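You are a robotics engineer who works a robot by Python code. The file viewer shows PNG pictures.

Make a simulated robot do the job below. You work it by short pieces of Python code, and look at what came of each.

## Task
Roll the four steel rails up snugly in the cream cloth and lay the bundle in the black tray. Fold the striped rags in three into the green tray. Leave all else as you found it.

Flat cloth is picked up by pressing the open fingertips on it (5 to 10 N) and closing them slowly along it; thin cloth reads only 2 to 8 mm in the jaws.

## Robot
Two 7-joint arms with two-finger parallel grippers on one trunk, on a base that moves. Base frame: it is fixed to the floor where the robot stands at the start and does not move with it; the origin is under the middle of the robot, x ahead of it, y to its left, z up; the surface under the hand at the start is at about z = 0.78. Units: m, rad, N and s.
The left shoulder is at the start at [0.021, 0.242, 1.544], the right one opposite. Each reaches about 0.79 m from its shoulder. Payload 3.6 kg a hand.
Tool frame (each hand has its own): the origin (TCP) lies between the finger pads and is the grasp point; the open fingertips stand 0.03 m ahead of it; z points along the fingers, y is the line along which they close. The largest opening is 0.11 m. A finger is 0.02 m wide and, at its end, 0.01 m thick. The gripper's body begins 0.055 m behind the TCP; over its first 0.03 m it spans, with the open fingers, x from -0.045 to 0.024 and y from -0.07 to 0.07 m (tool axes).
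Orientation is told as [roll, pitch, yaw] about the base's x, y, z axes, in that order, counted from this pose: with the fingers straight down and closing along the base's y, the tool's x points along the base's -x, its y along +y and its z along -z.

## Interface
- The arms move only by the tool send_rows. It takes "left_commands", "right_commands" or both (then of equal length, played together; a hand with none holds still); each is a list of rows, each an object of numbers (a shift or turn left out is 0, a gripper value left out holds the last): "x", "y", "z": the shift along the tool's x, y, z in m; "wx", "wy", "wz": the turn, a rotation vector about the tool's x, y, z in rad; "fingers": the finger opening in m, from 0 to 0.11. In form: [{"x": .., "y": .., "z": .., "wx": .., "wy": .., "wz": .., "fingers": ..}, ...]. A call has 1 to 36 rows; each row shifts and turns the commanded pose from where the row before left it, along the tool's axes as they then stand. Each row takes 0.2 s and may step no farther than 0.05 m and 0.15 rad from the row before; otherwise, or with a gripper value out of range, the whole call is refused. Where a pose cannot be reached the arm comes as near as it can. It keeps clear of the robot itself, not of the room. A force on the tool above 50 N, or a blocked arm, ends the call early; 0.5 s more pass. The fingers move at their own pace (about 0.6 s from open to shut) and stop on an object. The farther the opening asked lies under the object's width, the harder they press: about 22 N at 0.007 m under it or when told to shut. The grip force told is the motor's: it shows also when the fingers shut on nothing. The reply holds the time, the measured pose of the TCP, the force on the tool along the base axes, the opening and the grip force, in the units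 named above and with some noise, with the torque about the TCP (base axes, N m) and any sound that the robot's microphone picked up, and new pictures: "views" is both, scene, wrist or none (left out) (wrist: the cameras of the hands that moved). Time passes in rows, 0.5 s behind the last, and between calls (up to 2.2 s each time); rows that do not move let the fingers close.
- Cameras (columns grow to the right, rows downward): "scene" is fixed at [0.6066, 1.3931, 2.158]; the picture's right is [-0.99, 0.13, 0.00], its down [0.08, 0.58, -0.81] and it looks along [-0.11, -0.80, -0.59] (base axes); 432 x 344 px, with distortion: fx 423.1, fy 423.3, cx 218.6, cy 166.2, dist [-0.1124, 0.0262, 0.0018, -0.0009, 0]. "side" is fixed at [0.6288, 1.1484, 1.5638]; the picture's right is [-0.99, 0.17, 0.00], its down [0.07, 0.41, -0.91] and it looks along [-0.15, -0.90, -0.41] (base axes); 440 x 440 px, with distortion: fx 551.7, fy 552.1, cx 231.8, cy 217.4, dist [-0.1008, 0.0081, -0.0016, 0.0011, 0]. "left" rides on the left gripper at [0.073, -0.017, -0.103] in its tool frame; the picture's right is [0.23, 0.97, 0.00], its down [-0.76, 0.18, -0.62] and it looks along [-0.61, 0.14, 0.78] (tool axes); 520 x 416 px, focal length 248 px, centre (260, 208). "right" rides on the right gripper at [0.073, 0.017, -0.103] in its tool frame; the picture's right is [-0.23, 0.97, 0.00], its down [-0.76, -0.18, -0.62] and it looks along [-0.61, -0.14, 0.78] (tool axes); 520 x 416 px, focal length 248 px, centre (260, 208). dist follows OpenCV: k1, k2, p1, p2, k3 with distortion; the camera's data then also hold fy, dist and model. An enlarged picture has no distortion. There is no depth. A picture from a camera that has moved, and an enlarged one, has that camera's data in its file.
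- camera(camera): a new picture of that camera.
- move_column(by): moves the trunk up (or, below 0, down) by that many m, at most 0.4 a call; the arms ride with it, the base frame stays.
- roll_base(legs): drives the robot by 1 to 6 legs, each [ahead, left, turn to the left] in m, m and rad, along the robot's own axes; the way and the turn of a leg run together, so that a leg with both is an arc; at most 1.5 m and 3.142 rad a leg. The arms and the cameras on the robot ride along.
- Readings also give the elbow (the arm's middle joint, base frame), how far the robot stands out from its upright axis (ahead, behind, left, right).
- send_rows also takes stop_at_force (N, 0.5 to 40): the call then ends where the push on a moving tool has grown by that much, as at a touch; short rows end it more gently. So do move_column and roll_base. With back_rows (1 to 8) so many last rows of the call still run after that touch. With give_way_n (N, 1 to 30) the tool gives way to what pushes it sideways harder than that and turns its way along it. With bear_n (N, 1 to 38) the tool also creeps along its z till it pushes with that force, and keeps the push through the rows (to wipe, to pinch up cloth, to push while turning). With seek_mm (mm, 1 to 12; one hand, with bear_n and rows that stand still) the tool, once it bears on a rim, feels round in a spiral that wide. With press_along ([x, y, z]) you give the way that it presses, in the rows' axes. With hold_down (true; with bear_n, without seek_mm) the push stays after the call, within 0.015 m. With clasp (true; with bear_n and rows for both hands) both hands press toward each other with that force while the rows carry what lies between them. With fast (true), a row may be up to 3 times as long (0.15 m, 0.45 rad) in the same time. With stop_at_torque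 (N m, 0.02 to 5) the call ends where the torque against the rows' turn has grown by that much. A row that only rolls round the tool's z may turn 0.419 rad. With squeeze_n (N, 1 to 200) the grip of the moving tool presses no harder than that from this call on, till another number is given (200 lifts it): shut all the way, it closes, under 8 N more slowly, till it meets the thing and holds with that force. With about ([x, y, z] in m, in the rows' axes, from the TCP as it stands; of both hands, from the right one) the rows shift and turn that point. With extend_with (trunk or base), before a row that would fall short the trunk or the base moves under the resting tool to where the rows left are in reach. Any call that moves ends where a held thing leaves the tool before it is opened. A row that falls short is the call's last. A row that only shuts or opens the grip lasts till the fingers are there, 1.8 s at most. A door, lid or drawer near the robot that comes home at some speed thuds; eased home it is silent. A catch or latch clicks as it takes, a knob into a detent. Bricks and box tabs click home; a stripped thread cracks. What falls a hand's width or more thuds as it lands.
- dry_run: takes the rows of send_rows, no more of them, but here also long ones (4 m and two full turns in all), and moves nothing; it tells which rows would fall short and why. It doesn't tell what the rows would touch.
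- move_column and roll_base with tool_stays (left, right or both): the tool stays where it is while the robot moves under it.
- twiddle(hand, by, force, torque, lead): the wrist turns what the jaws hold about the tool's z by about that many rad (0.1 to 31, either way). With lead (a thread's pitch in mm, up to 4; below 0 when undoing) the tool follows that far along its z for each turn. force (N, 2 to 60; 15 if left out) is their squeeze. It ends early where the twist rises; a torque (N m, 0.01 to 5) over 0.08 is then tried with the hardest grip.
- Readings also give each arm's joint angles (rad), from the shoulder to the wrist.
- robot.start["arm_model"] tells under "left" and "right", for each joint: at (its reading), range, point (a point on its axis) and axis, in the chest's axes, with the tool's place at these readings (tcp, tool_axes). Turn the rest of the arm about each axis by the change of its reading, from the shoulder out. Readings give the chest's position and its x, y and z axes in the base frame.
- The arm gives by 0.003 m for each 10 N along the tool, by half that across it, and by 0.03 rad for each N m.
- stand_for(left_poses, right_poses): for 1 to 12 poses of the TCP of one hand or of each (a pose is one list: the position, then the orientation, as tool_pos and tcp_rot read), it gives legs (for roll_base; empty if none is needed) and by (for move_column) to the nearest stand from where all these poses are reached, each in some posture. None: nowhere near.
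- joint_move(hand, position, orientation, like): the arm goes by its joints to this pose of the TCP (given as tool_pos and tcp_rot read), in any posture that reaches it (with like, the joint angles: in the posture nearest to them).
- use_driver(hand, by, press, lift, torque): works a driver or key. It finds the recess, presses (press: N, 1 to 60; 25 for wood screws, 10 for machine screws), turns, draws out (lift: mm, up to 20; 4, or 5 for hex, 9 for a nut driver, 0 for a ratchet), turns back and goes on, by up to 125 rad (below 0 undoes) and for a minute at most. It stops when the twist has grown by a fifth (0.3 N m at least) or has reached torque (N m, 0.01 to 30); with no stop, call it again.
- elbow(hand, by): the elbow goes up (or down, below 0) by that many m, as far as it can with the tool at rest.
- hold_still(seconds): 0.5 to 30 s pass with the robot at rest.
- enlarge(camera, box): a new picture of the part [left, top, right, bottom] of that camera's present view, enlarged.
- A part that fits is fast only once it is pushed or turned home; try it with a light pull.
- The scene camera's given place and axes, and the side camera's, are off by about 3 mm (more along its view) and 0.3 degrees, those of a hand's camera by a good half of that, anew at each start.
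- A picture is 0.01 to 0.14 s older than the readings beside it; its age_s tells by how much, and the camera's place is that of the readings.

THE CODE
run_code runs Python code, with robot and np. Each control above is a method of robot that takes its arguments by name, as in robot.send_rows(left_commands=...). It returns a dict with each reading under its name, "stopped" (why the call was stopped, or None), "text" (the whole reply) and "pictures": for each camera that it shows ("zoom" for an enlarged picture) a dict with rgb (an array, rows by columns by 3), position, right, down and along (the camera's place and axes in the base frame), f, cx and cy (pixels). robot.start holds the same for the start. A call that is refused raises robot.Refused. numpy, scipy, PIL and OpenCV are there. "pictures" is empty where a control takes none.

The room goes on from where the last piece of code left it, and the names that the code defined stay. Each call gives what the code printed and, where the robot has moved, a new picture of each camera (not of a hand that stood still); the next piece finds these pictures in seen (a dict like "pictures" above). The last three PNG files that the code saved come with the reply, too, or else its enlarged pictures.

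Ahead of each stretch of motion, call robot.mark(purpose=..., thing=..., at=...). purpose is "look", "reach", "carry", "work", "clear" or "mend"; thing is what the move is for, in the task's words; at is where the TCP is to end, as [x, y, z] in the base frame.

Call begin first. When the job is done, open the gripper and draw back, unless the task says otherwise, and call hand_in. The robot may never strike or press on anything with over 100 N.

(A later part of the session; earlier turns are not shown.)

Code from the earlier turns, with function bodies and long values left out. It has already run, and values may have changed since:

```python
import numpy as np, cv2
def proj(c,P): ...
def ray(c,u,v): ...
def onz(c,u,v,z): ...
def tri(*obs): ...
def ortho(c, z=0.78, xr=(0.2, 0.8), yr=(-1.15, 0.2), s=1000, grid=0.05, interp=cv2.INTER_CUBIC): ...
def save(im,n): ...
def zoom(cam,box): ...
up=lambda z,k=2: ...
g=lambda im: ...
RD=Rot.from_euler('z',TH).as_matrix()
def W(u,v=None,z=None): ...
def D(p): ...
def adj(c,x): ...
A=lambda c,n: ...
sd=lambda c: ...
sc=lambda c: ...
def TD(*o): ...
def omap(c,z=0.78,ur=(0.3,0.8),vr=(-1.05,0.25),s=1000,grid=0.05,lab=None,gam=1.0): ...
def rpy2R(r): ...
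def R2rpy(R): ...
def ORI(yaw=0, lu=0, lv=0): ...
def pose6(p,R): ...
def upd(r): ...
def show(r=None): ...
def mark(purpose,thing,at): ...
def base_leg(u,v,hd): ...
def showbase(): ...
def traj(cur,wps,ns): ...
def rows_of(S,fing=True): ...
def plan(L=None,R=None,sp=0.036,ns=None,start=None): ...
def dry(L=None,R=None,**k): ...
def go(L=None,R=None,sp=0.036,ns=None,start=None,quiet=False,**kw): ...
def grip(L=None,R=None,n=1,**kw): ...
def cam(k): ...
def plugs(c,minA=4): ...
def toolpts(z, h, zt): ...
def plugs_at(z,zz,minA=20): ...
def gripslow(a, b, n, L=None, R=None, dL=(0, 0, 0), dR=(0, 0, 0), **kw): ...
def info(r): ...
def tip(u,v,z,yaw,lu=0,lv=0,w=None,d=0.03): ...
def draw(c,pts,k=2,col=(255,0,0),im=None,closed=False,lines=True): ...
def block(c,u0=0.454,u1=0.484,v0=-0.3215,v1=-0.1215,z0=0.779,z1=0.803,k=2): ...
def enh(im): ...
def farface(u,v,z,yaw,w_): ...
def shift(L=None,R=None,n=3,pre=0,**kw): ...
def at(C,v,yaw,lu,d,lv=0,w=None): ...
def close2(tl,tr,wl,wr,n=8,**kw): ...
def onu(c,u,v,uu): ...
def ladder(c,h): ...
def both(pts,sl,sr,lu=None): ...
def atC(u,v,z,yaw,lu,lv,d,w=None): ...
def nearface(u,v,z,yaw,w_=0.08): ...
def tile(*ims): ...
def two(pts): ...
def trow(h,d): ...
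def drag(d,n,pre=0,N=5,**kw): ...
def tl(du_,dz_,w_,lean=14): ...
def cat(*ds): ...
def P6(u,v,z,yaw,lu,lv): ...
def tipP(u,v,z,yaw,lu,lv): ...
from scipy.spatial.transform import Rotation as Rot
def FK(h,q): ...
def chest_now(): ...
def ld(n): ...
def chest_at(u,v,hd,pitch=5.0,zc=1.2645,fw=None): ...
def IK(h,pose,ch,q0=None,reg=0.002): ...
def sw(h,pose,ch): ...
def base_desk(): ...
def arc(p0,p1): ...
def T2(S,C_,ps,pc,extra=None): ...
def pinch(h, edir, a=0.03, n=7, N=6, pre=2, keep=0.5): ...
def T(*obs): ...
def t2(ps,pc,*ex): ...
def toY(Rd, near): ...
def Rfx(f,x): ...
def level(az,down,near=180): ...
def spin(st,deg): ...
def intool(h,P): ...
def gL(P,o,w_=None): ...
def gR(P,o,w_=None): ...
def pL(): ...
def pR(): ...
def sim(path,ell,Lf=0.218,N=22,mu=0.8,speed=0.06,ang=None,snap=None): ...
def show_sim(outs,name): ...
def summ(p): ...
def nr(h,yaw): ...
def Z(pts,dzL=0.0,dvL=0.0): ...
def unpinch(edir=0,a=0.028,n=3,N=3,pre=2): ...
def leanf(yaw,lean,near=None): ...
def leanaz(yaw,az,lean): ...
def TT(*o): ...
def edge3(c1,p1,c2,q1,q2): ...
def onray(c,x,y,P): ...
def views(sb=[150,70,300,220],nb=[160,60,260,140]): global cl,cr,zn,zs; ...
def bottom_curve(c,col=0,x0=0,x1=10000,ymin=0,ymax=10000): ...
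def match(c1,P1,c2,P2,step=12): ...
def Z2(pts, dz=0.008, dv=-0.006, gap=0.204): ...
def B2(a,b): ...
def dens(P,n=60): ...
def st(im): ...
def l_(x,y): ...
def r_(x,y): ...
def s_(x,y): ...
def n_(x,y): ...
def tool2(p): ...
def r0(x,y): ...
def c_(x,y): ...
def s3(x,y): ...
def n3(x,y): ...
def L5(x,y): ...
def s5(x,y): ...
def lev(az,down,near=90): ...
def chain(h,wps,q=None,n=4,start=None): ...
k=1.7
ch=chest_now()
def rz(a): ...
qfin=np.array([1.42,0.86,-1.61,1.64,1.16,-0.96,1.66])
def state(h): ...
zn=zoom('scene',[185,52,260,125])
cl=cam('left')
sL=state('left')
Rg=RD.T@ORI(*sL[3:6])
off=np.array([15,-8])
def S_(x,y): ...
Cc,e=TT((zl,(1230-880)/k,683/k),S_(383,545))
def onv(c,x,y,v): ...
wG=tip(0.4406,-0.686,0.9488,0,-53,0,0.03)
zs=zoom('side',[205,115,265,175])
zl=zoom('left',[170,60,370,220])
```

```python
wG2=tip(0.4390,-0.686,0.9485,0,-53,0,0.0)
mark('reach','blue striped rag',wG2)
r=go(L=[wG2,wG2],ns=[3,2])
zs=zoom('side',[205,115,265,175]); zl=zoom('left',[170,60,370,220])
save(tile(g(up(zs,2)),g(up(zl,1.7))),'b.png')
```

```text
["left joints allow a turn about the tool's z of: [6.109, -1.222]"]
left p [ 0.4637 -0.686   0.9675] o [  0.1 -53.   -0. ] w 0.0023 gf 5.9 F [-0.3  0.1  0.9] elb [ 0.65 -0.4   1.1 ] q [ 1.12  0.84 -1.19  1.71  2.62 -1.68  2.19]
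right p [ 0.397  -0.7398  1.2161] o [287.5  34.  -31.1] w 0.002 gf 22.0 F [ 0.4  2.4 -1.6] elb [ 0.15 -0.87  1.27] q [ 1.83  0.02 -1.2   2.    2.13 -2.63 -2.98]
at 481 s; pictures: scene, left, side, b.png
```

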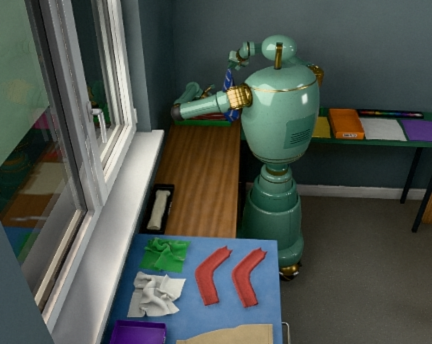

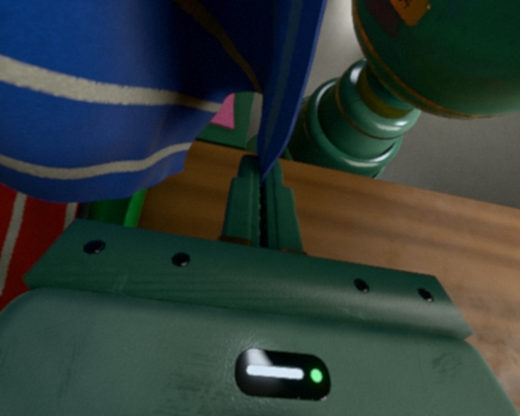

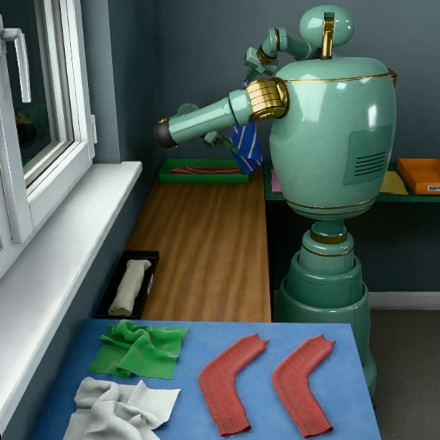

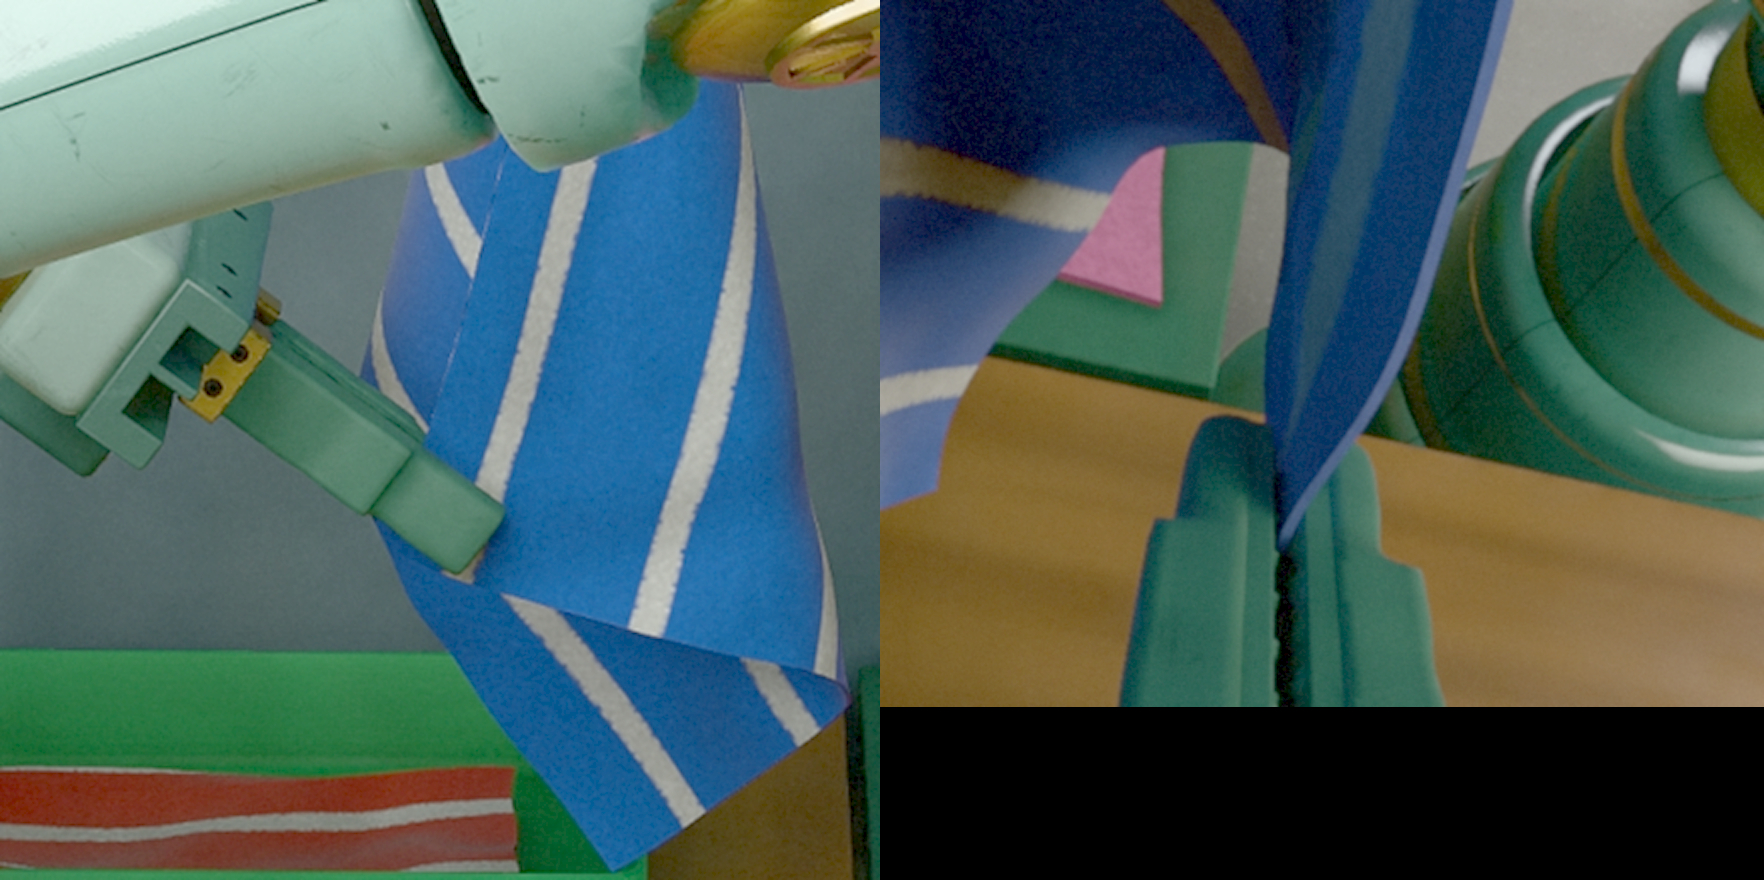

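```python
def oL(lu,lv):
    Rd=Rot.from_euler('x',lv,degrees=True).as_matrix()@RD.T@ORI(0,lu,0); return toY(Rd,0)
def oR(lu,lv):
    Rd=Rot.from_euler('x',lv,degrees=True).as_matrix()@RD.T@ORI(180,lu,0); return toY(Rd,180)
Z=[(-0.855,1.045),(-0.897,1.006),(-0.949,0.956),(-0.903,0.921),(-0.850,0.872),(-0.902,0.841),(-0.912,0.826)]
for lu,lv in [(20,-5),(20,-10),(20,-15),(20,-20),(20,-25)]:
    q=qfin.copy(); o=oL(lu,lv); print(lu,lv,np.round(o,1))
    for v,z in Z:
        q,e,P=IK('left',tip(0.709,v,z+0.004,*o),ch,q); print('   ',v,z,round(e,4),np.round(q,2),np.round(P[3],2))
```

```text
20 -5 [ 1.7 20.1 -4.7]
    -0.855 1.045 0.0001 [ 1.81  0.39 -1.65  0.98  1.91 -1.83  2.16] [ 0.6  -0.55  1.24]
    -0.897 1.006 0.0001 [ 1.73  0.16 -1.65  0.58  1.83 -1.69  1.95] [ 0.55 -0.6   1.22]
    -0.949 0.956 0.0276 [ 1.63 -0.06 -1.72  0.19  1.78 -1.42  1.71] [ 0.49 -0.64  1.19]
    -0.903 0.921 0.0 [ 1.57 -0.05 -1.71  0.13  1.79 -1.45  1.67] [ 0.49 -0.63  1.17]
    -0.85 0.872 0.0268 [ 1.48 -0.05 -1.7   0.04  1.8  -1.43  1.6 ] [ 0.49 -0.63  1.14]
    -0.902 0.841 0.0112 [ 1.44 -0.02 -1.77  0.19  1.72 -1.25  1.68] [ 0.5  -0.62  1.13]
    -0.912 0.826 0.0211 [ 1.42 -0.03 -1.8   0.19  1.72 -1.18  1.68] [ 0.5  -0.62  1.12]
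20 -10 [ 3.5 20.3 -9.4]
    -0.855 1.045 0.0001 [ 1.81  0.47 -1.66  1.11  1.85 -1.73  2.19] [ 0.62 -0.53  1.24]
    -0.897 1.006 0.0 [ 1.73  0.28 -1.65  0.79  1.78 -1.61  2.04] [ 0.58 -0.58  1.22]
    -0.949 0.956 0.016 [ 1.62 -0.04 -1.65  0.2   1.73 -1.37  1.7 ] [ 0.5  -0.63  1.19]
    -0.903 0.921 0.0001 [ 1.6   0.21 -1.72  0.65  1.7  -1.41  1.95] [ 0.56 -0.59  1.18]
    -0.85 0.872 0.0 [ 1.55  0.43 -1.78  1.03  1.58 -1.34  2.13] [ 0.61 -0.54  1.16]
    -0.902 0.841 0.0005 [ 1.44  0.04 -1.7   0.28  1.65 -1.2   1.72] [ 0.51 -0.61  1.13]
    -0.912 0.826 0.01 [ 1.41 -0.01 -1.71  0.19  1.64 -1.13  1.67] [ 0.5  -0.62  1.12]
20 -15 [  5.2  20.6 -14.1]
    -0.855 1.045 0.0 [ 1.81  0.54 -1.65  1.22  1.78 -1.64  2.23] [ 0.63 -0.51  1.24]
    -0.897 1.006 0.0 [ 1.72  0.37 -1.64  0.95  1.72 -1.53  2.1 ] [ 0.6  -0.56  1.22]
    -0.949 0.956 0.0044 [ 1.61 -0.03 -1.63  0.2   1.71 -1.31  1.69] [ 0.5  -0.63  1.18]
    -0.903 0.921 0.0001 [ 1.6   0.31 -1.72  0.83  1.62 -1.32  2.04] [ 0.59 -0.57  1.18]
    -0.85 0.872 0.0 [ 1.54  0.5  -1.77  1.13  1.49 -1.25  2.19] [ 0.62 -0.52  1.16]
    -0.902 0.841 0.0001 [ 1.45  0.21 -1.72  0.62  1.54 -1.14  1.92] [ 0.56 -0.58  1.13]
    -0.912 0.826 0.0001 [ 1.4   0.06 -1.68  0.32  1.57 -1.08  1.73] [ 0.52 -0.61  1.12]
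20 -20 [  7.1  21.2 -18.7]
    -0.855 1.045 0.0 [ 1.79  0.6  -1.63  1.32  1.7  -1.55  2.26] [ 0.64 -0.49  1.24]
    -0.897 1.006 0.0 [ 1.71  0.45 -1.63  1.07  1.64 -1.45  2.16] [ 0.61 -0.54  1.21]
    -0.949 0.956 0.0001 [ 1.61  0.15 -1.61  0.54  1.61 -1.27  1.88] [ 0.55 -0.6   1.18]
    -0.903 0.921 0.0 [ 1.57  0.39 -1.67  0.97  1.51 -1.26  2.11] [ 0.6  -0.55  1.17]
    -0.85 0.872 0.0 [ 1.51  0.56 -1.72  1.22  1.38 -1.19  2.24] [ 0.63 -0.5   1.15]
    -0.902 0.841 0.0 [ 1.43  0.31 -1.69  0.79  1.41 -1.08  2.02] [ 0.58 -0.56  1.13]
    -0.912 0.826 0.0 [ 1.4   0.22 -1.67  0.62  1.43 -1.02  1.92] [ 0.56 -0.58  1.12]
20 -25 [  9.1  21.9 -23.4]
    -0.855 1.045 0.0 [ 1.76  0.66 -1.6   1.4   1.61 -1.47  2.29] [ 0.65 -0.48  1.23]
    -0.897 1.006 0.0 [ 1.69  0.51 -1.6   1.18  1.55 -1.36  2.2 ] [ 0.63 -0.52  1.21]
    -0.949 0.956 0.0 [ 1.59  0.26 -1.6   0.75  1.51 -1.2   1.99] [ 0.57 -0.58  1.18]
    -0.903 0.921 0.0 [ 1.55  0.46 -1.64  1.07  1.41 -1.18  2.17] [ 0.61 -0.53  1.17]
    -0.85 0.872 0.0 [ 1.47  0.61 -1.68  1.3   1.26 -1.12  2.29] [ 0.64 -0.49  1.15]
    -0.902 0.841 0.0 [ 1.41  0.38 -1.66  0.91  1.3  -1.    2.1 ] [ 0.59 -0.54  1.12]
    -0.912 0.826 0.0 [ 1.38  0.31 -1.65  0.77  1.31 -0.95  2.03] [ 0.58 -0.56  1.11]
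at 481 s; pictures: none, as the robot has not moved
```

```python
Lw=[tip(0.565,-0.735,1.00,8,-32,-3),tip(0.672,-0.812,1.056,4,0,-8),tip(0.706,-0.853,1.052,*oL(20,-8))]
Rw=[tip(0.43,-0.80,1.195,*leanaz(236,-88,36)),tip(0.445,-0.84,1.14,193,2,-18),tip(0.449,-0.853,1.05,*oR(10,-8))]
out,S=plan(Lw,Rw,ns=[9,9,7])
def tp(s): return s[:3]+0.03*D(ORI(*s[3:6])[:,2])
def camp(s,h): return s[:3]+(RD.T@ORI(*s[3:6]))@np.array([0.073,-0.017 if h=='left' else 0.017,-0.103])
ql=qr=None
for a,b in zip(S['left'],S['right']):
    ql,el,Pl=IK('left',a,ch,ql); qr,er,Pr=IK('right',b,ch,qr)
    print(tp(a).round(3),tp(b).round(3),'d',round(np.linalg.norm(tp(a)-tp(b)),4),'cams',round(np.linalg.norm(camp(a,'left')-camp(b,'right')),3),'e',round(el,3),round(er,3),'wr',Pl[5].round(2),'elb',Pl[3].round(2))
dry(L=Lw,R=Rw,ns=[9,9,7])
```

```text
[ 0.44  -0.686  0.949] [ 0.411 -0.755  1.195] d 0.2565 cams 0.23 e 0.0 0.0 wr [ 0.62 -0.69  1.08] elb [ 0.65 -0.4   1.1 ]
[ 0.447 -0.689  0.952] [ 0.412 -0.758  1.195] d 0.2543 cams 0.228 e 0.0 0.0 wr [ 0.62 -0.69  1.09] elb [ 0.65 -0.4   1.1 ]
[ 0.458 -0.693  0.956] [ 0.414 -0.762  1.194] d 0.2515 cams 0.225 e 0.0 0.0 wr [ 0.63 -0.69  1.1 ] elb [ 0.65 -0.4   1.11]
[ 0.471 -0.697  0.962] [ 0.416 -0.766  1.194] d 0.2486 cams 0.22 e 0.0 0.0 wr [ 0.63 -0.69  1.11] elb [ 0.65 -0.41  1.11]
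[ 0.486 -0.703  0.967] [ 0.418 -0.771  1.194] d 0.2463 cams 0.213 e 0.0 0.0 wr [ 0.64 -0.7   1.12] elb [ 0.65 -0.41  1.12]
[ 0.503 -0.708  0.974] [ 0.42  -0.777  1.194] d 0.2447 cams 0.205 e 0.0 0.0 wr [ 0.65 -0.7   1.13] elb [ 0.66 -0.41  1.13]
[ 0.519 -0.715  0.981] [ 0.423 -0.783  1.194] d 0.2441 cams 0.196 e 0.0 0.0 wr [ 0.66 -0.71  1.15] elb [ 0.66 -0.42  1.14]
[ 0.536 -0.722  0.987] [ 0.425 -0.789  1.195] d 0.2444 cams 0.186 e 0.0 0.0 wr [ 0.67 -0.71  1.16] elb [ 0.66 -0.42  1.15]
[ 0.551 -0.728  0.994] [ 0.428 -0.795  1.195] d 0.2451 cams 0.178 e 0.0 0.0 wr [ 0.68 -0.72  1.17] elb [ 0.66 -0.43  1.16]
[ 0.565 -0.735  1.   ] [ 0.43  -0.8    1.195] d 0.2459 cams 0.172 e 0.0 0.0 wr [ 0.68 -0.72  1.19] elb [ 0.66 -0.44  1.16]
[ 0.578 -0.742  1.006] [ 0.432 -0.805  1.194] d 0.2456 cams 0.166 e 0.0 0.0 wr [ 0.68 -0.73  1.2 ] elb [ 0.66 -0.44  1.17]
[ 0.591 -0.75   1.014] [ 0.435 -0.81   1.191] d 0.2439 cams 0.16 e 0.0 0.0 wr [ 0.69 -0.73  1.21] elb [ 0.66 -0.45  1.18]
[ 0.605 -0.759  1.022] [ 0.437 -0.815  1.186] d 0.2416 cams 0.152 e 0.0 0.0 wr [ 0.69 -0.74  1.23] elb [ 0.65 -0.46  1.18]
[ 0.619 -0.769  1.03 ] [ 0.439 -0.82   1.18 ] d 0.2396 cams 0.144 e 0.0 0.0 wr [ 0.69 -0.75  1.24] elb [ 0.65 -0.46  1.19]
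[ 0.632 -0.778  1.038] [ 0.441 -0.825  1.173] d 0.2383 cams 0.137 e 0.0 0.0 wr [ 0.69 -0.75  1.25] elb [ 0.65 -0.47  1.2 ]
[ 0.644 -0.787  1.045] [ 0.443 -0.83   1.165] d 0.2381 cams 0.13 e 0.0 0.0 wr [ 0.68 -0.76  1.26] elb [ 0.65 -0.48  1.2 ]
[ 0.655 -0.796  1.051] [ 0.444 -0.834  1.157] d 0.2391 cams 0.124 e 0.0 0.0 wr [ 0.68 -0.77  1.27] elb [ 0.64 -0.49  1.21]
[ 0.664 -0.805  1.055] [ 0.445 -0.837  1.148] d 0.241 cams 0.12 e 0.0 0.0 wr [ 0.68 -0.77  1.27] elb [ 0.64 -0.49  1.21]
[ 0.672 -0.812  1.056] [ 0.445 -0.84   1.14 ] d 0.2437 cams 0.117 e 0.0 0.0 wr [ 0.67 -0.78  1.27] elb [ 0.64 -0.5   1.21]
[ 0.679 -0.819  1.056] [ 0.445 -0.843  1.129] d 0.2458 cams 0.114 e 0.0 0.0 wr [ 0.67 -0.79  1.27] elb [ 0.63 -0.51  1.21]
[ 0.685 -0.827  1.055] [ 0.446 -0.845  1.115] d 0.2473 cams 0.111 e 0.0 0.0 wr [ 0.66 -0.8   1.27] elb [ 0.63 -0.51  1.21]
[ 0.691 -0.834  1.054] [ 0.447 -0.847  1.098] d 0.2489 cams 0.108 e 0.0 0.0 wr [ 0.65 -0.8   1.27] elb [ 0.62 -0.52  1.21]
[ 0.697 -0.841  1.054] [ 0.447 -0.849  1.082] d 0.251 cams 0.105 e 0.0 0.0 wr [ 0.64 -0.81  1.27] elb [ 0.62 -0.53  1.21]
[ 0.701 -0.846  1.053] [ 0.448 -0.851  1.067] d 0.2533 cams 0.104 e 0.0 0.0 wr [ 0.64 -0.82  1.26] elb [ 0.62 -0.53  1.21]
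[ 0.704 -0.851  1.052] [ 0.449 -0.852  1.056] d 0.2556 cams 0.103 e 0.0 0.0 wr [ 0.63 -0.82  1.26] elb [ 0.61 -0.54  1.21]
[ 0.706 -0.853  1.052] [ 0.449 -0.853  1.05 ] d 0.257 cams 0.103 e 0.0 0.0 wr [ 0.63 -0.82  1.26] elb [ 0.61 -0.54  1.21]
25 rows: every row is in reach
at 481 s; pictures: scene, side
```

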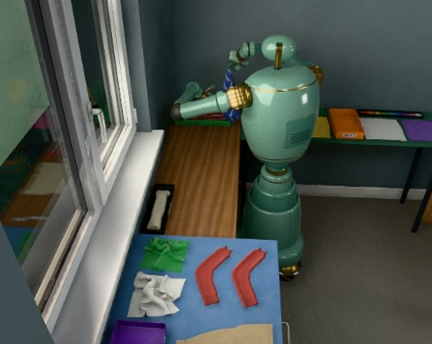

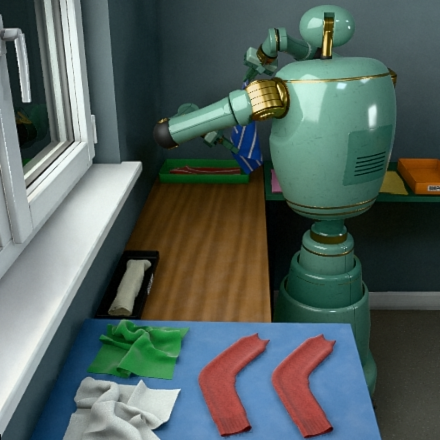

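```python
mark('carry','blue striped rag',Lw[-1])
r=go(L=Lw,R=Rw,ns=[9,9,8],squeeze_n=200)
```

```text
["left joints allow a turn about the tool's z of: [5.236, -0.698]", "right joints allow a turn about the tool's z of: [5.934, -0.873]"]
left p [ 0.6962 -0.8482  1.0791] o [ 2.7 20.1 -7.4] w 0.0023 gf 5.1 F [-0.6 -0.1  0.6] elb [ 0.61 -0.54  1.21] q [ 1.68  0.44 -1.37  1.09  1.76 -1.96  2.24]
right p [ 0.4454 -0.8484  1.0797] o [181.5  10.3  -8. ] w 0.002 gf 21.6 F [-0.3 -0.8  0.3] elb [ 0.13 -0.89  1.23] q [ 1.73  0.1  -1.45  1.4   2.02 -1.92 -2.22]
at 487 s; pictures: scene, right, left, side
```

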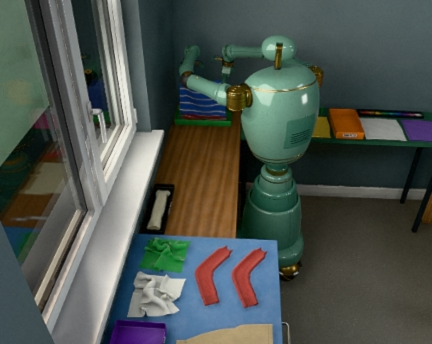

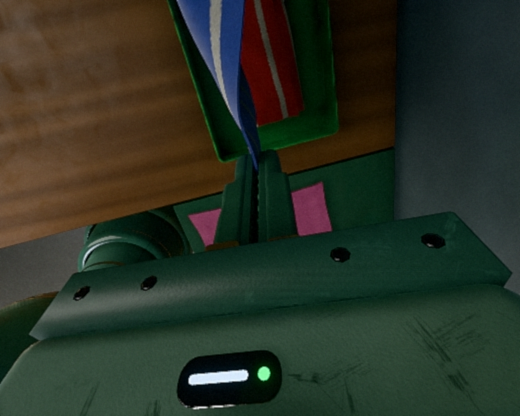

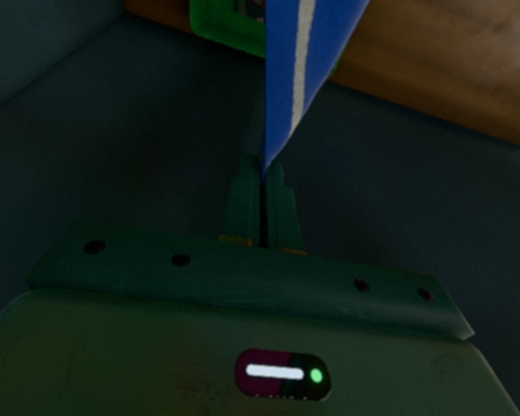

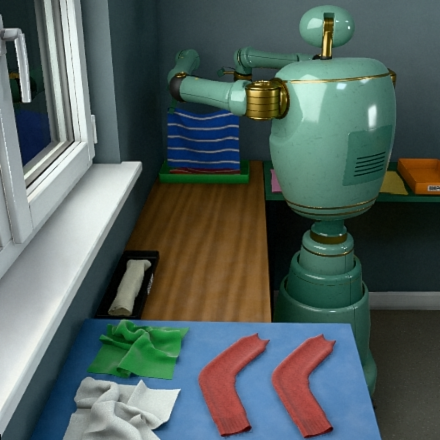

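```python
views([158,90,258,190],[170,65,245,130])
```

```text
at 488 s; pictures: b.png, a.png
```

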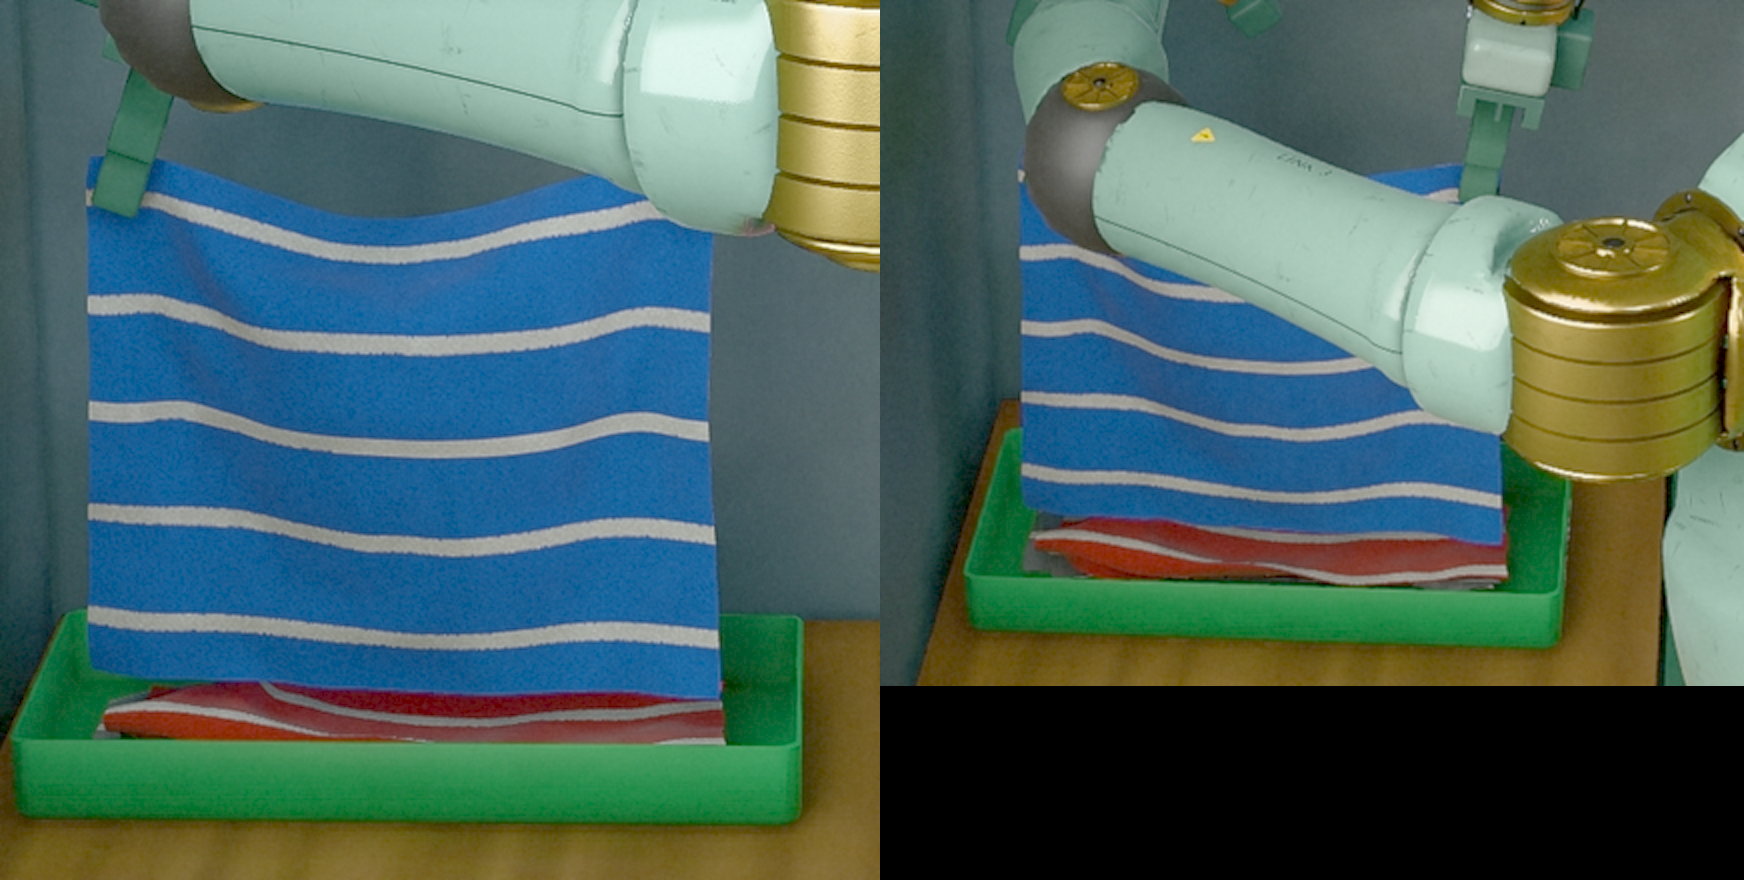

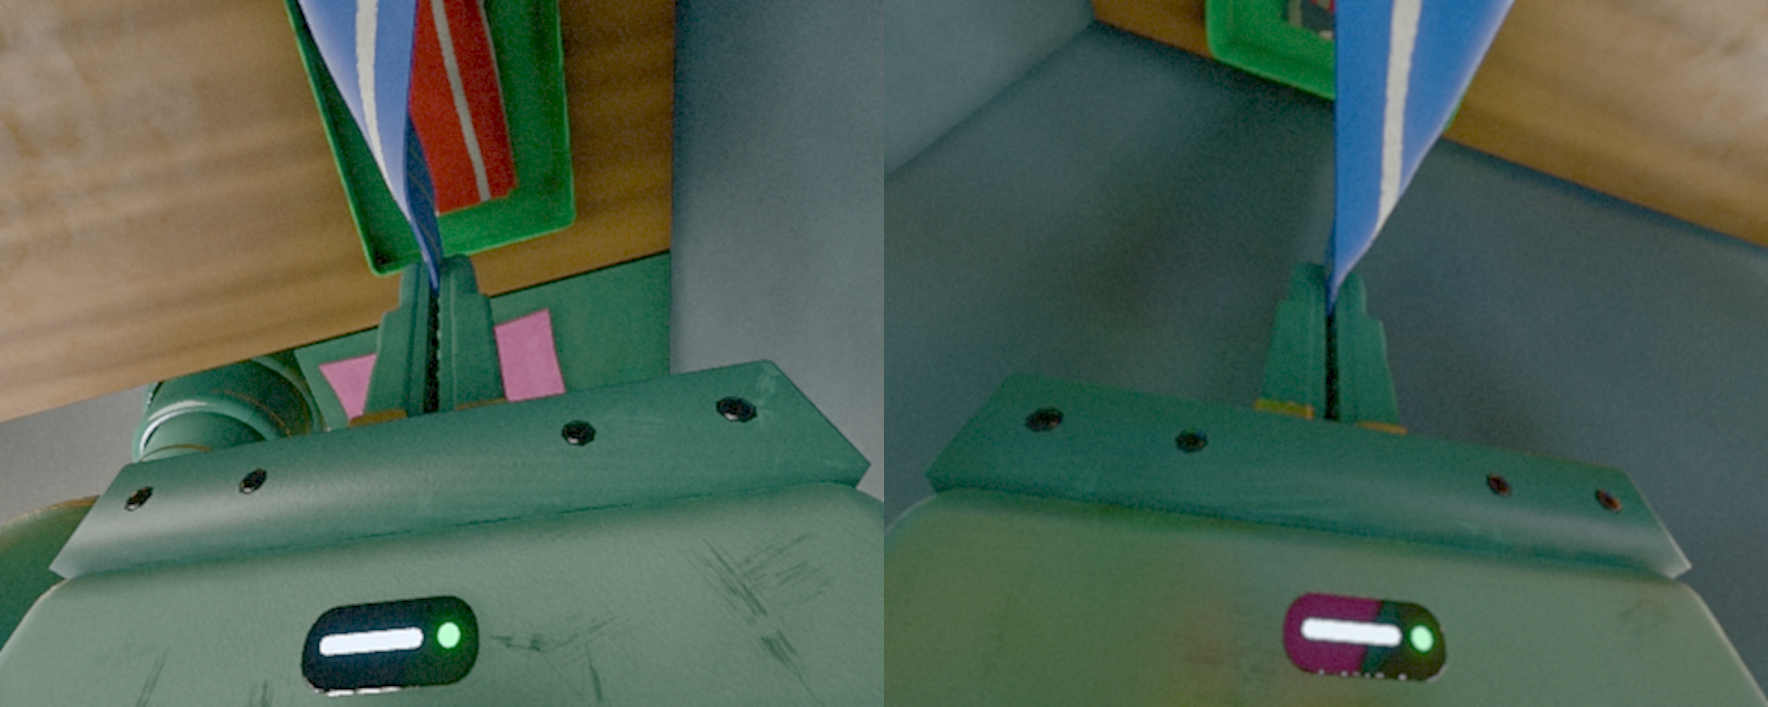

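```python
off=np.array([0,0])
for nm,(x,y) in dict(Ctop=(89,158),Ltip=(116,213),Lbot=(92,668),Rbot=(720,698),Rs2=(710,322),Ls2=(88,305),mid=(385,218)).items():
    print(nm,onv(sd(zs),x/2,y/2,-0.853).round(4))
print('Lbot',TT((sd(zs),92/2,668/2),(sc(zn),(1024-880)/2,508/2)))
print('Rbot',TT((sd(zs),720/2,698/2),(sc(zn),(1501-880)/2,543/2)))
print('s5 mid',TT((sd(zs),465/2,642/2),(sc(zn),(1300-880)/2,498/2)))
print('s4 mid',TT((sd(zs),445/2,548/2),(sc(zn),(1290-880)/2,435/2)))
print('s3 mid',TT((sd(zs),420/2,450/2),(sc(zn),(1275-880)/2,369/2)))
print('s5 L',TT((sd(zs),89/2,614/2),(sc(zn),(1022-880)/2,470/2)))
print('s4 L',TT((sd(zs),89/2,512/2),(sc(zn),(1022-880)/2,399/2)))
print('s3 L',TT((sd(zs),89/2,410/2),(sc(zn),(1021-880)/2,327/2)))
print('s2 L',TT((sd(zs),88/2,305/2),(sc(zn),(1020-880)/2,254/2)))
print('s1 L',TT((sd(zs),88/2,197/2),(sc(zn),(1019-880)/2,176/2)))
print('s5 R',TT((sd(zs),718/2,640/2),(sc(zn),(1501-880)/2,501/2)))
```

```text
Ctop [ 0.7116 -0.853   1.0734]
Ltip [ 0.7008 -0.853   1.0489]
Lbot [ 0.7228 -0.853   0.8359]
Rbot [ 0.4322 -0.853   0.8236]
Rs2 [ 0.4369 -0.853   1.0007]
Ls2 [ 0.7155 -0.853   1.0072]
mid [ 0.5811 -0.853   1.0471]
Lbot (array([ 0.7239, -0.8524,  0.8362]), array([1.2, 1.2]))
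Rbot (array([ 0.4332, -0.8523,  0.8239]), array([1., 1.]))
s5 mid (array([ 0.5527, -0.8495,  0.8514]), array([3.3, 3.3]))
s4 mid (array([ 0.5586, -0.8404,  0.899 ]), array([1.8, 1.8]))
s3 mid (array([ 0.5668, -0.8309,  0.9475]), array([0.7, 0.7]))
s5 L (array([ 0.7238, -0.8523,  0.8624]), array([1.1, 1.1]))
s4 L (array([ 0.7208, -0.8496,  0.9119]), array([1.1, 1.1]))
s3 L (array([ 0.7185, -0.849 ,  0.9599]), array([1.4, 1.4]))
s2 L (array([ 0.7157, -0.8446,  1.0094]), array([1.5, 1.5]))
s1 L (array([ 0.7138, -0.8474,  1.0574]), array([1.8, 1.8]))
s5 R (array([ 0.434 , -0.8564,  0.8506]), array([0.8, 0.8]))
at 488 s; pictures: none, as the robot has not moved
```

```python
uL,uR=0.7155,0.445
def ZP(pts,dzl=-0.003,w=None):
    L=[];R=[]
    for p in pts:
        v,z,lv=p[:3]; dz=p[3] if len(p)>3 else dzl; dv=p[4] if len(p)>4 else 0
        L.append(tip(uL,v+dv,z+dz,*oL(20,lv),w)); R.append(tip(uR,v,z,*oR(10,lv),w))
    return L,R
L,R=ZP([(-0.855,1.040,-8)])
mark('work','blue striped rag',L[-1])
r=go(L=L,R=R,ns=[6])
views([158,90,258,190],[170,65,245,130])
```

```text
["left joints allow a turn about the tool's z of: [5.061, -0.873]", "right joints allow a turn about the tool's z of: [5.934, -0.873]"]
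left p [ 0.7048 -0.8514  1.064 ] o [ 2.6 20.1 -7.4] w 0.0023 gf 5.1 F [-0.3  0.1  0.5] elb [ 0.61 -0.54  1.2 ] q [ 1.65  0.43 -1.37  1.04  1.71 -1.92  2.19]
right p [ 0.4395 -0.8512  1.0688] o [181.5  10.2  -8. ] w 0.002 gf 21.9 F [-0.6 -0.6  0.4] elb [ 0.13 -0.89  1.22] q [ 1.71  0.12 -1.46  1.43  1.99 -1.9  -2.22]
at 489 s; pictures: scene, right, left, side, b.png, a.png
```

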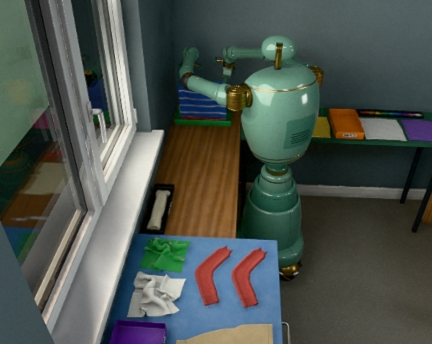

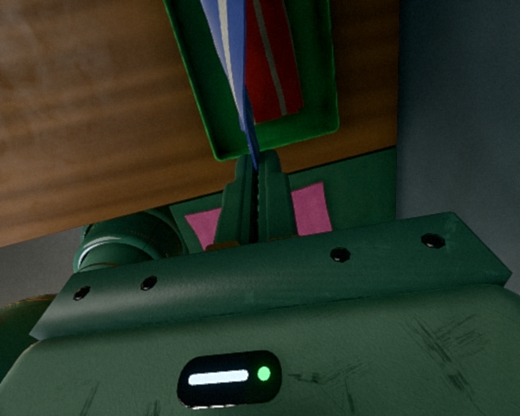

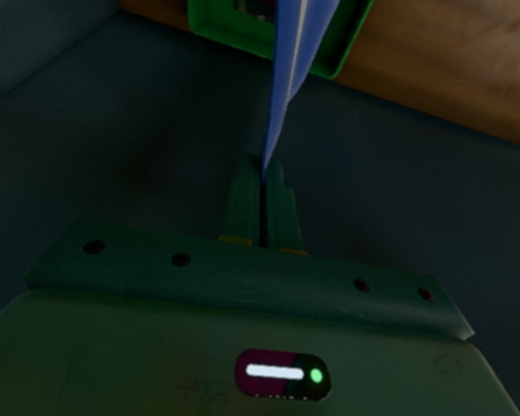

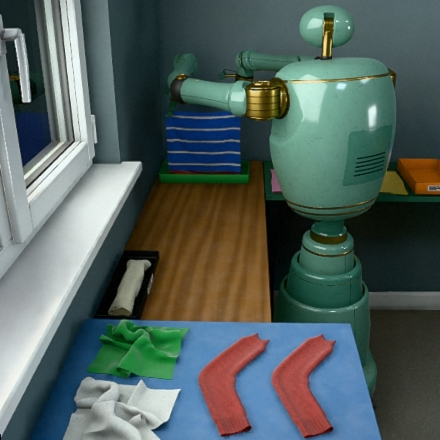

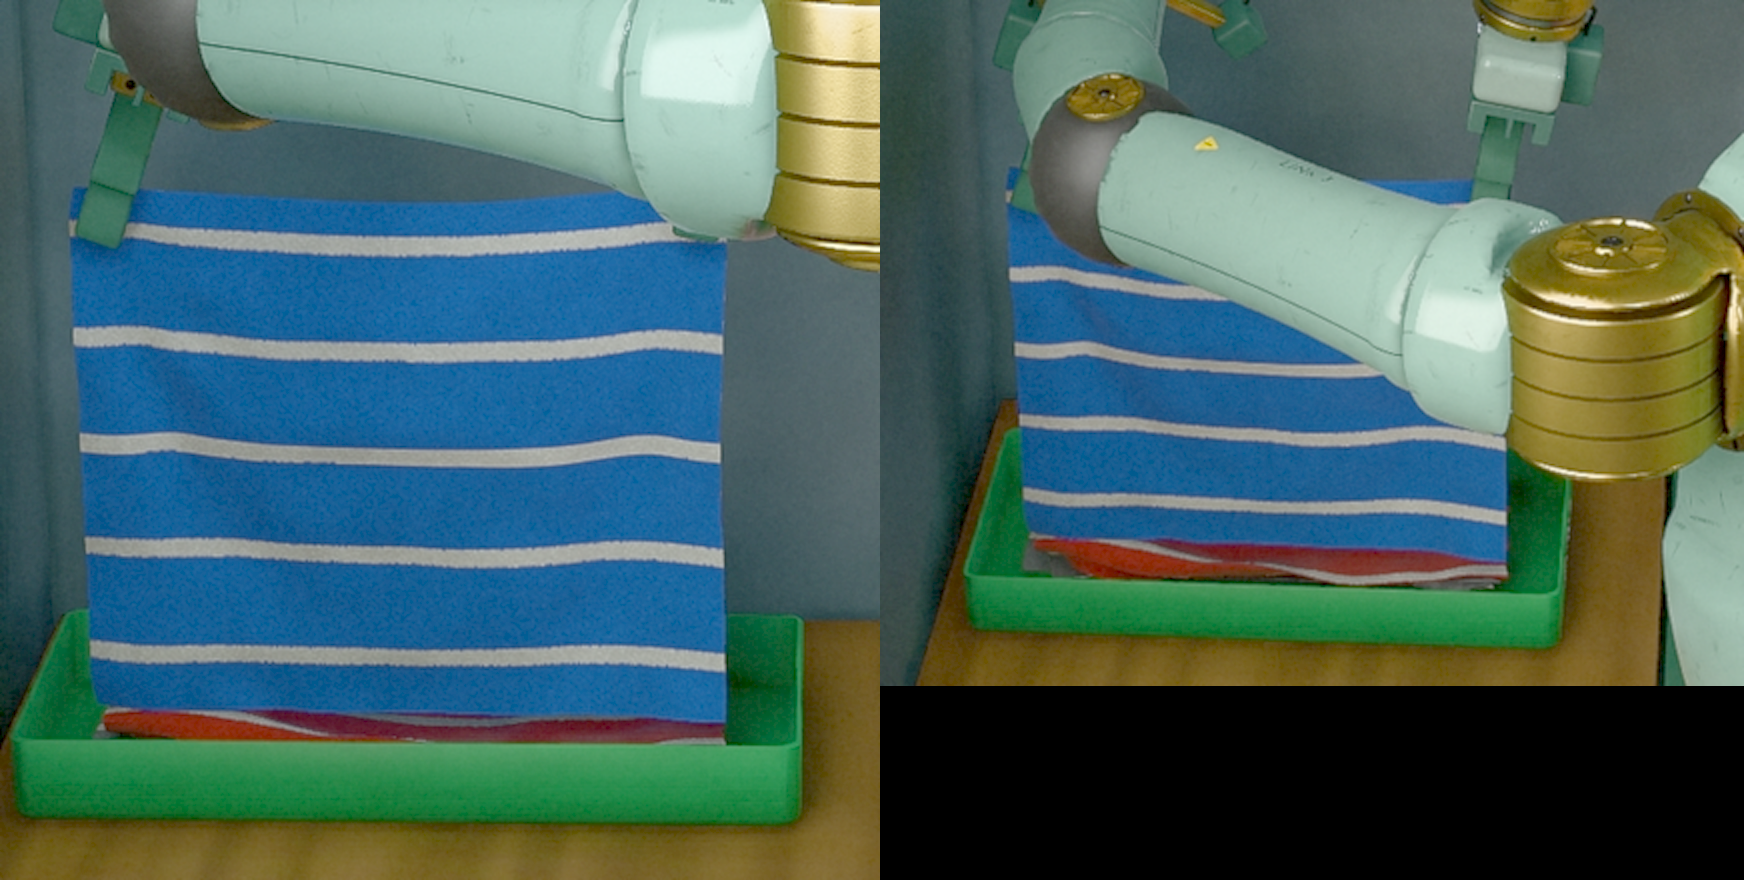

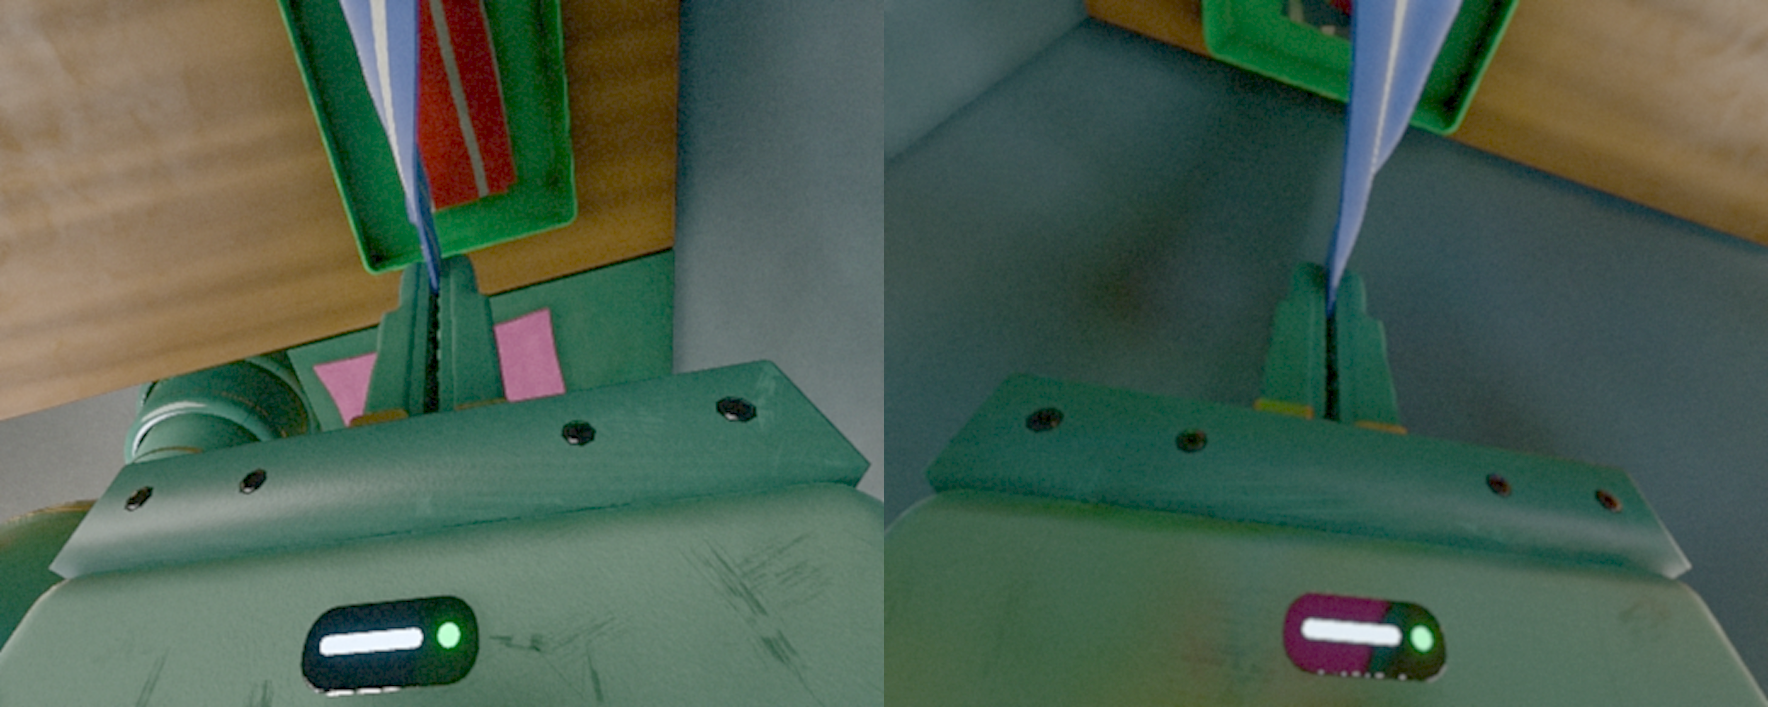

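```python
print('Lbot',TT((sd(zs),98/2,703/2),(sc(zn),(1030-880)/2,535/2)))
print('Rbot',TT((sd(zs),725/2,721/2),(sc(zn),(1505-880)/2,562/2)))
print('Rtip',onv(sd(zs),695/2,240/2,-0.845).round(4),'Ltip',onv(sd(zs),98/2,243/2,-0.845).round(4))
print('redL',TT((sd(zs),105/2,720/2),(sc(zn),(1035-880)/2,543/2)))
print('redR',TT((sd(zs),724/2,741/2),(sc(zn),(1506-880)/2,571/2)))
uL,uR=0.7165,0.4445
P1=[(-0.860,1.026,-9),(-0.898,1.007,-14),(-0.948,0.958,-22),(-0.949,0.949,-22)]
L,R=ZP(P1); chain('left',L); dry(L=L,R=R,ns=[4,5,7,3])
```

```text
Lbot (array([ 0.7204, -0.8453,  0.8216]), array([0.8, 0.8]))
Rbot (array([ 0.4305, -0.844 ,  0.8157]), array([0.8, 0.8]))
Rtip [ 0.4433 -0.845   1.0398] Ltip [ 0.7083 -0.845   1.0373]
redL (array([ 0.7198, -0.8582,  0.8087]), array([0.9, 0.9]))
redR (array([ 0.431 , -0.8606,  0.7999]), array([0.4, 0.4]))
[ 0.71 -0.86  1.05  3.1  20.23 -8.45] err 0.0 q [ 1.63  0.43 -1.37  1.03  1.67 -1.86  2.17] elb [ 0.61 -0.54  1.2 ] wr [ 0.64 -0.83  1.23]
[  0.71  -0.89   1.03   4.87  20.56 -13.14] err 0.0 q [ 1.6   0.34 -1.36  0.88  1.55 -1.66  2.06] elb [ 0.59 -0.56  1.19] wr [ 0.64 -0.85  1.2 ]
[  0.71  -0.94   0.98   7.87  21.43 -20.61] err 0.0 q [ 1.53  0.18 -1.37  0.58  1.4  -1.3   1.88] elb [ 0.56 -0.59  1.17] wr [ 0.64 -0.87  1.15]
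[  0.71  -0.94   0.97   7.87  21.43 -20.61] err 0.0 q [ 1.52  0.16 -1.37  0.55  1.39 -1.27  1.86] elb [ 0.55 -0.6   1.16] wr [ 0.64 -0.87  1.14]
19 rows: every row is in reach
at 489 s; pictures: scene, side
```

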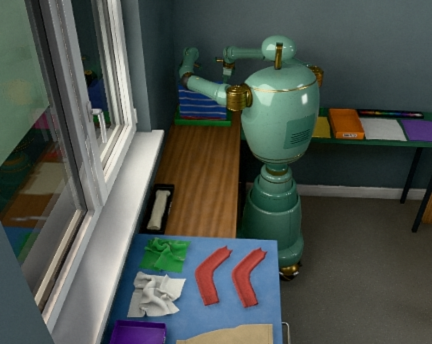

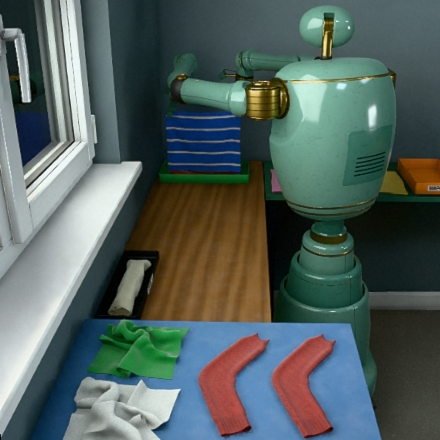

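```python
P1=[(-0.864,1.033,-8),(-0.866,1.024,-9),(-0.900,1.005,-14),(-0.950,0.956,-22),(-0.951,0.946,-22)]
L,R=ZP(P1)
mark('work','blue striped rag',L[-1])
r=go(L=L,R=R,ns=[4,3,5,7,3])
views([158,105,258,190],[170,72,245,130])
```

```text
["left joints allow a turn about the tool's z of: [4.712, -1.047]", "right joints allow a turn about the tool's z of: [5.411, -0.524]"]
left p [ 0.7064 -0.9413  0.9703] o [  8.2  21.6 -20.8] w 0.0023 gf 5.7 F [-0.4  0.1  0.6] elb [ 0.55 -0.6   1.16] q [ 1.51  0.14 -1.33  0.52  1.36 -1.26  1.84]
right p [ 0.4391 -0.9392  0.9729] o [184.1  10.8 -21.4] w 0.002 gf 21.8 F [-0.3 -0.7  0.4] elb [ 0.12 -0.89  1.16] q [ 1.53  0.15 -1.53  1.3   1.53 -1.72 -2.44]
at 494 s; pictures: scene, right, left, side, b.png, a.png
```

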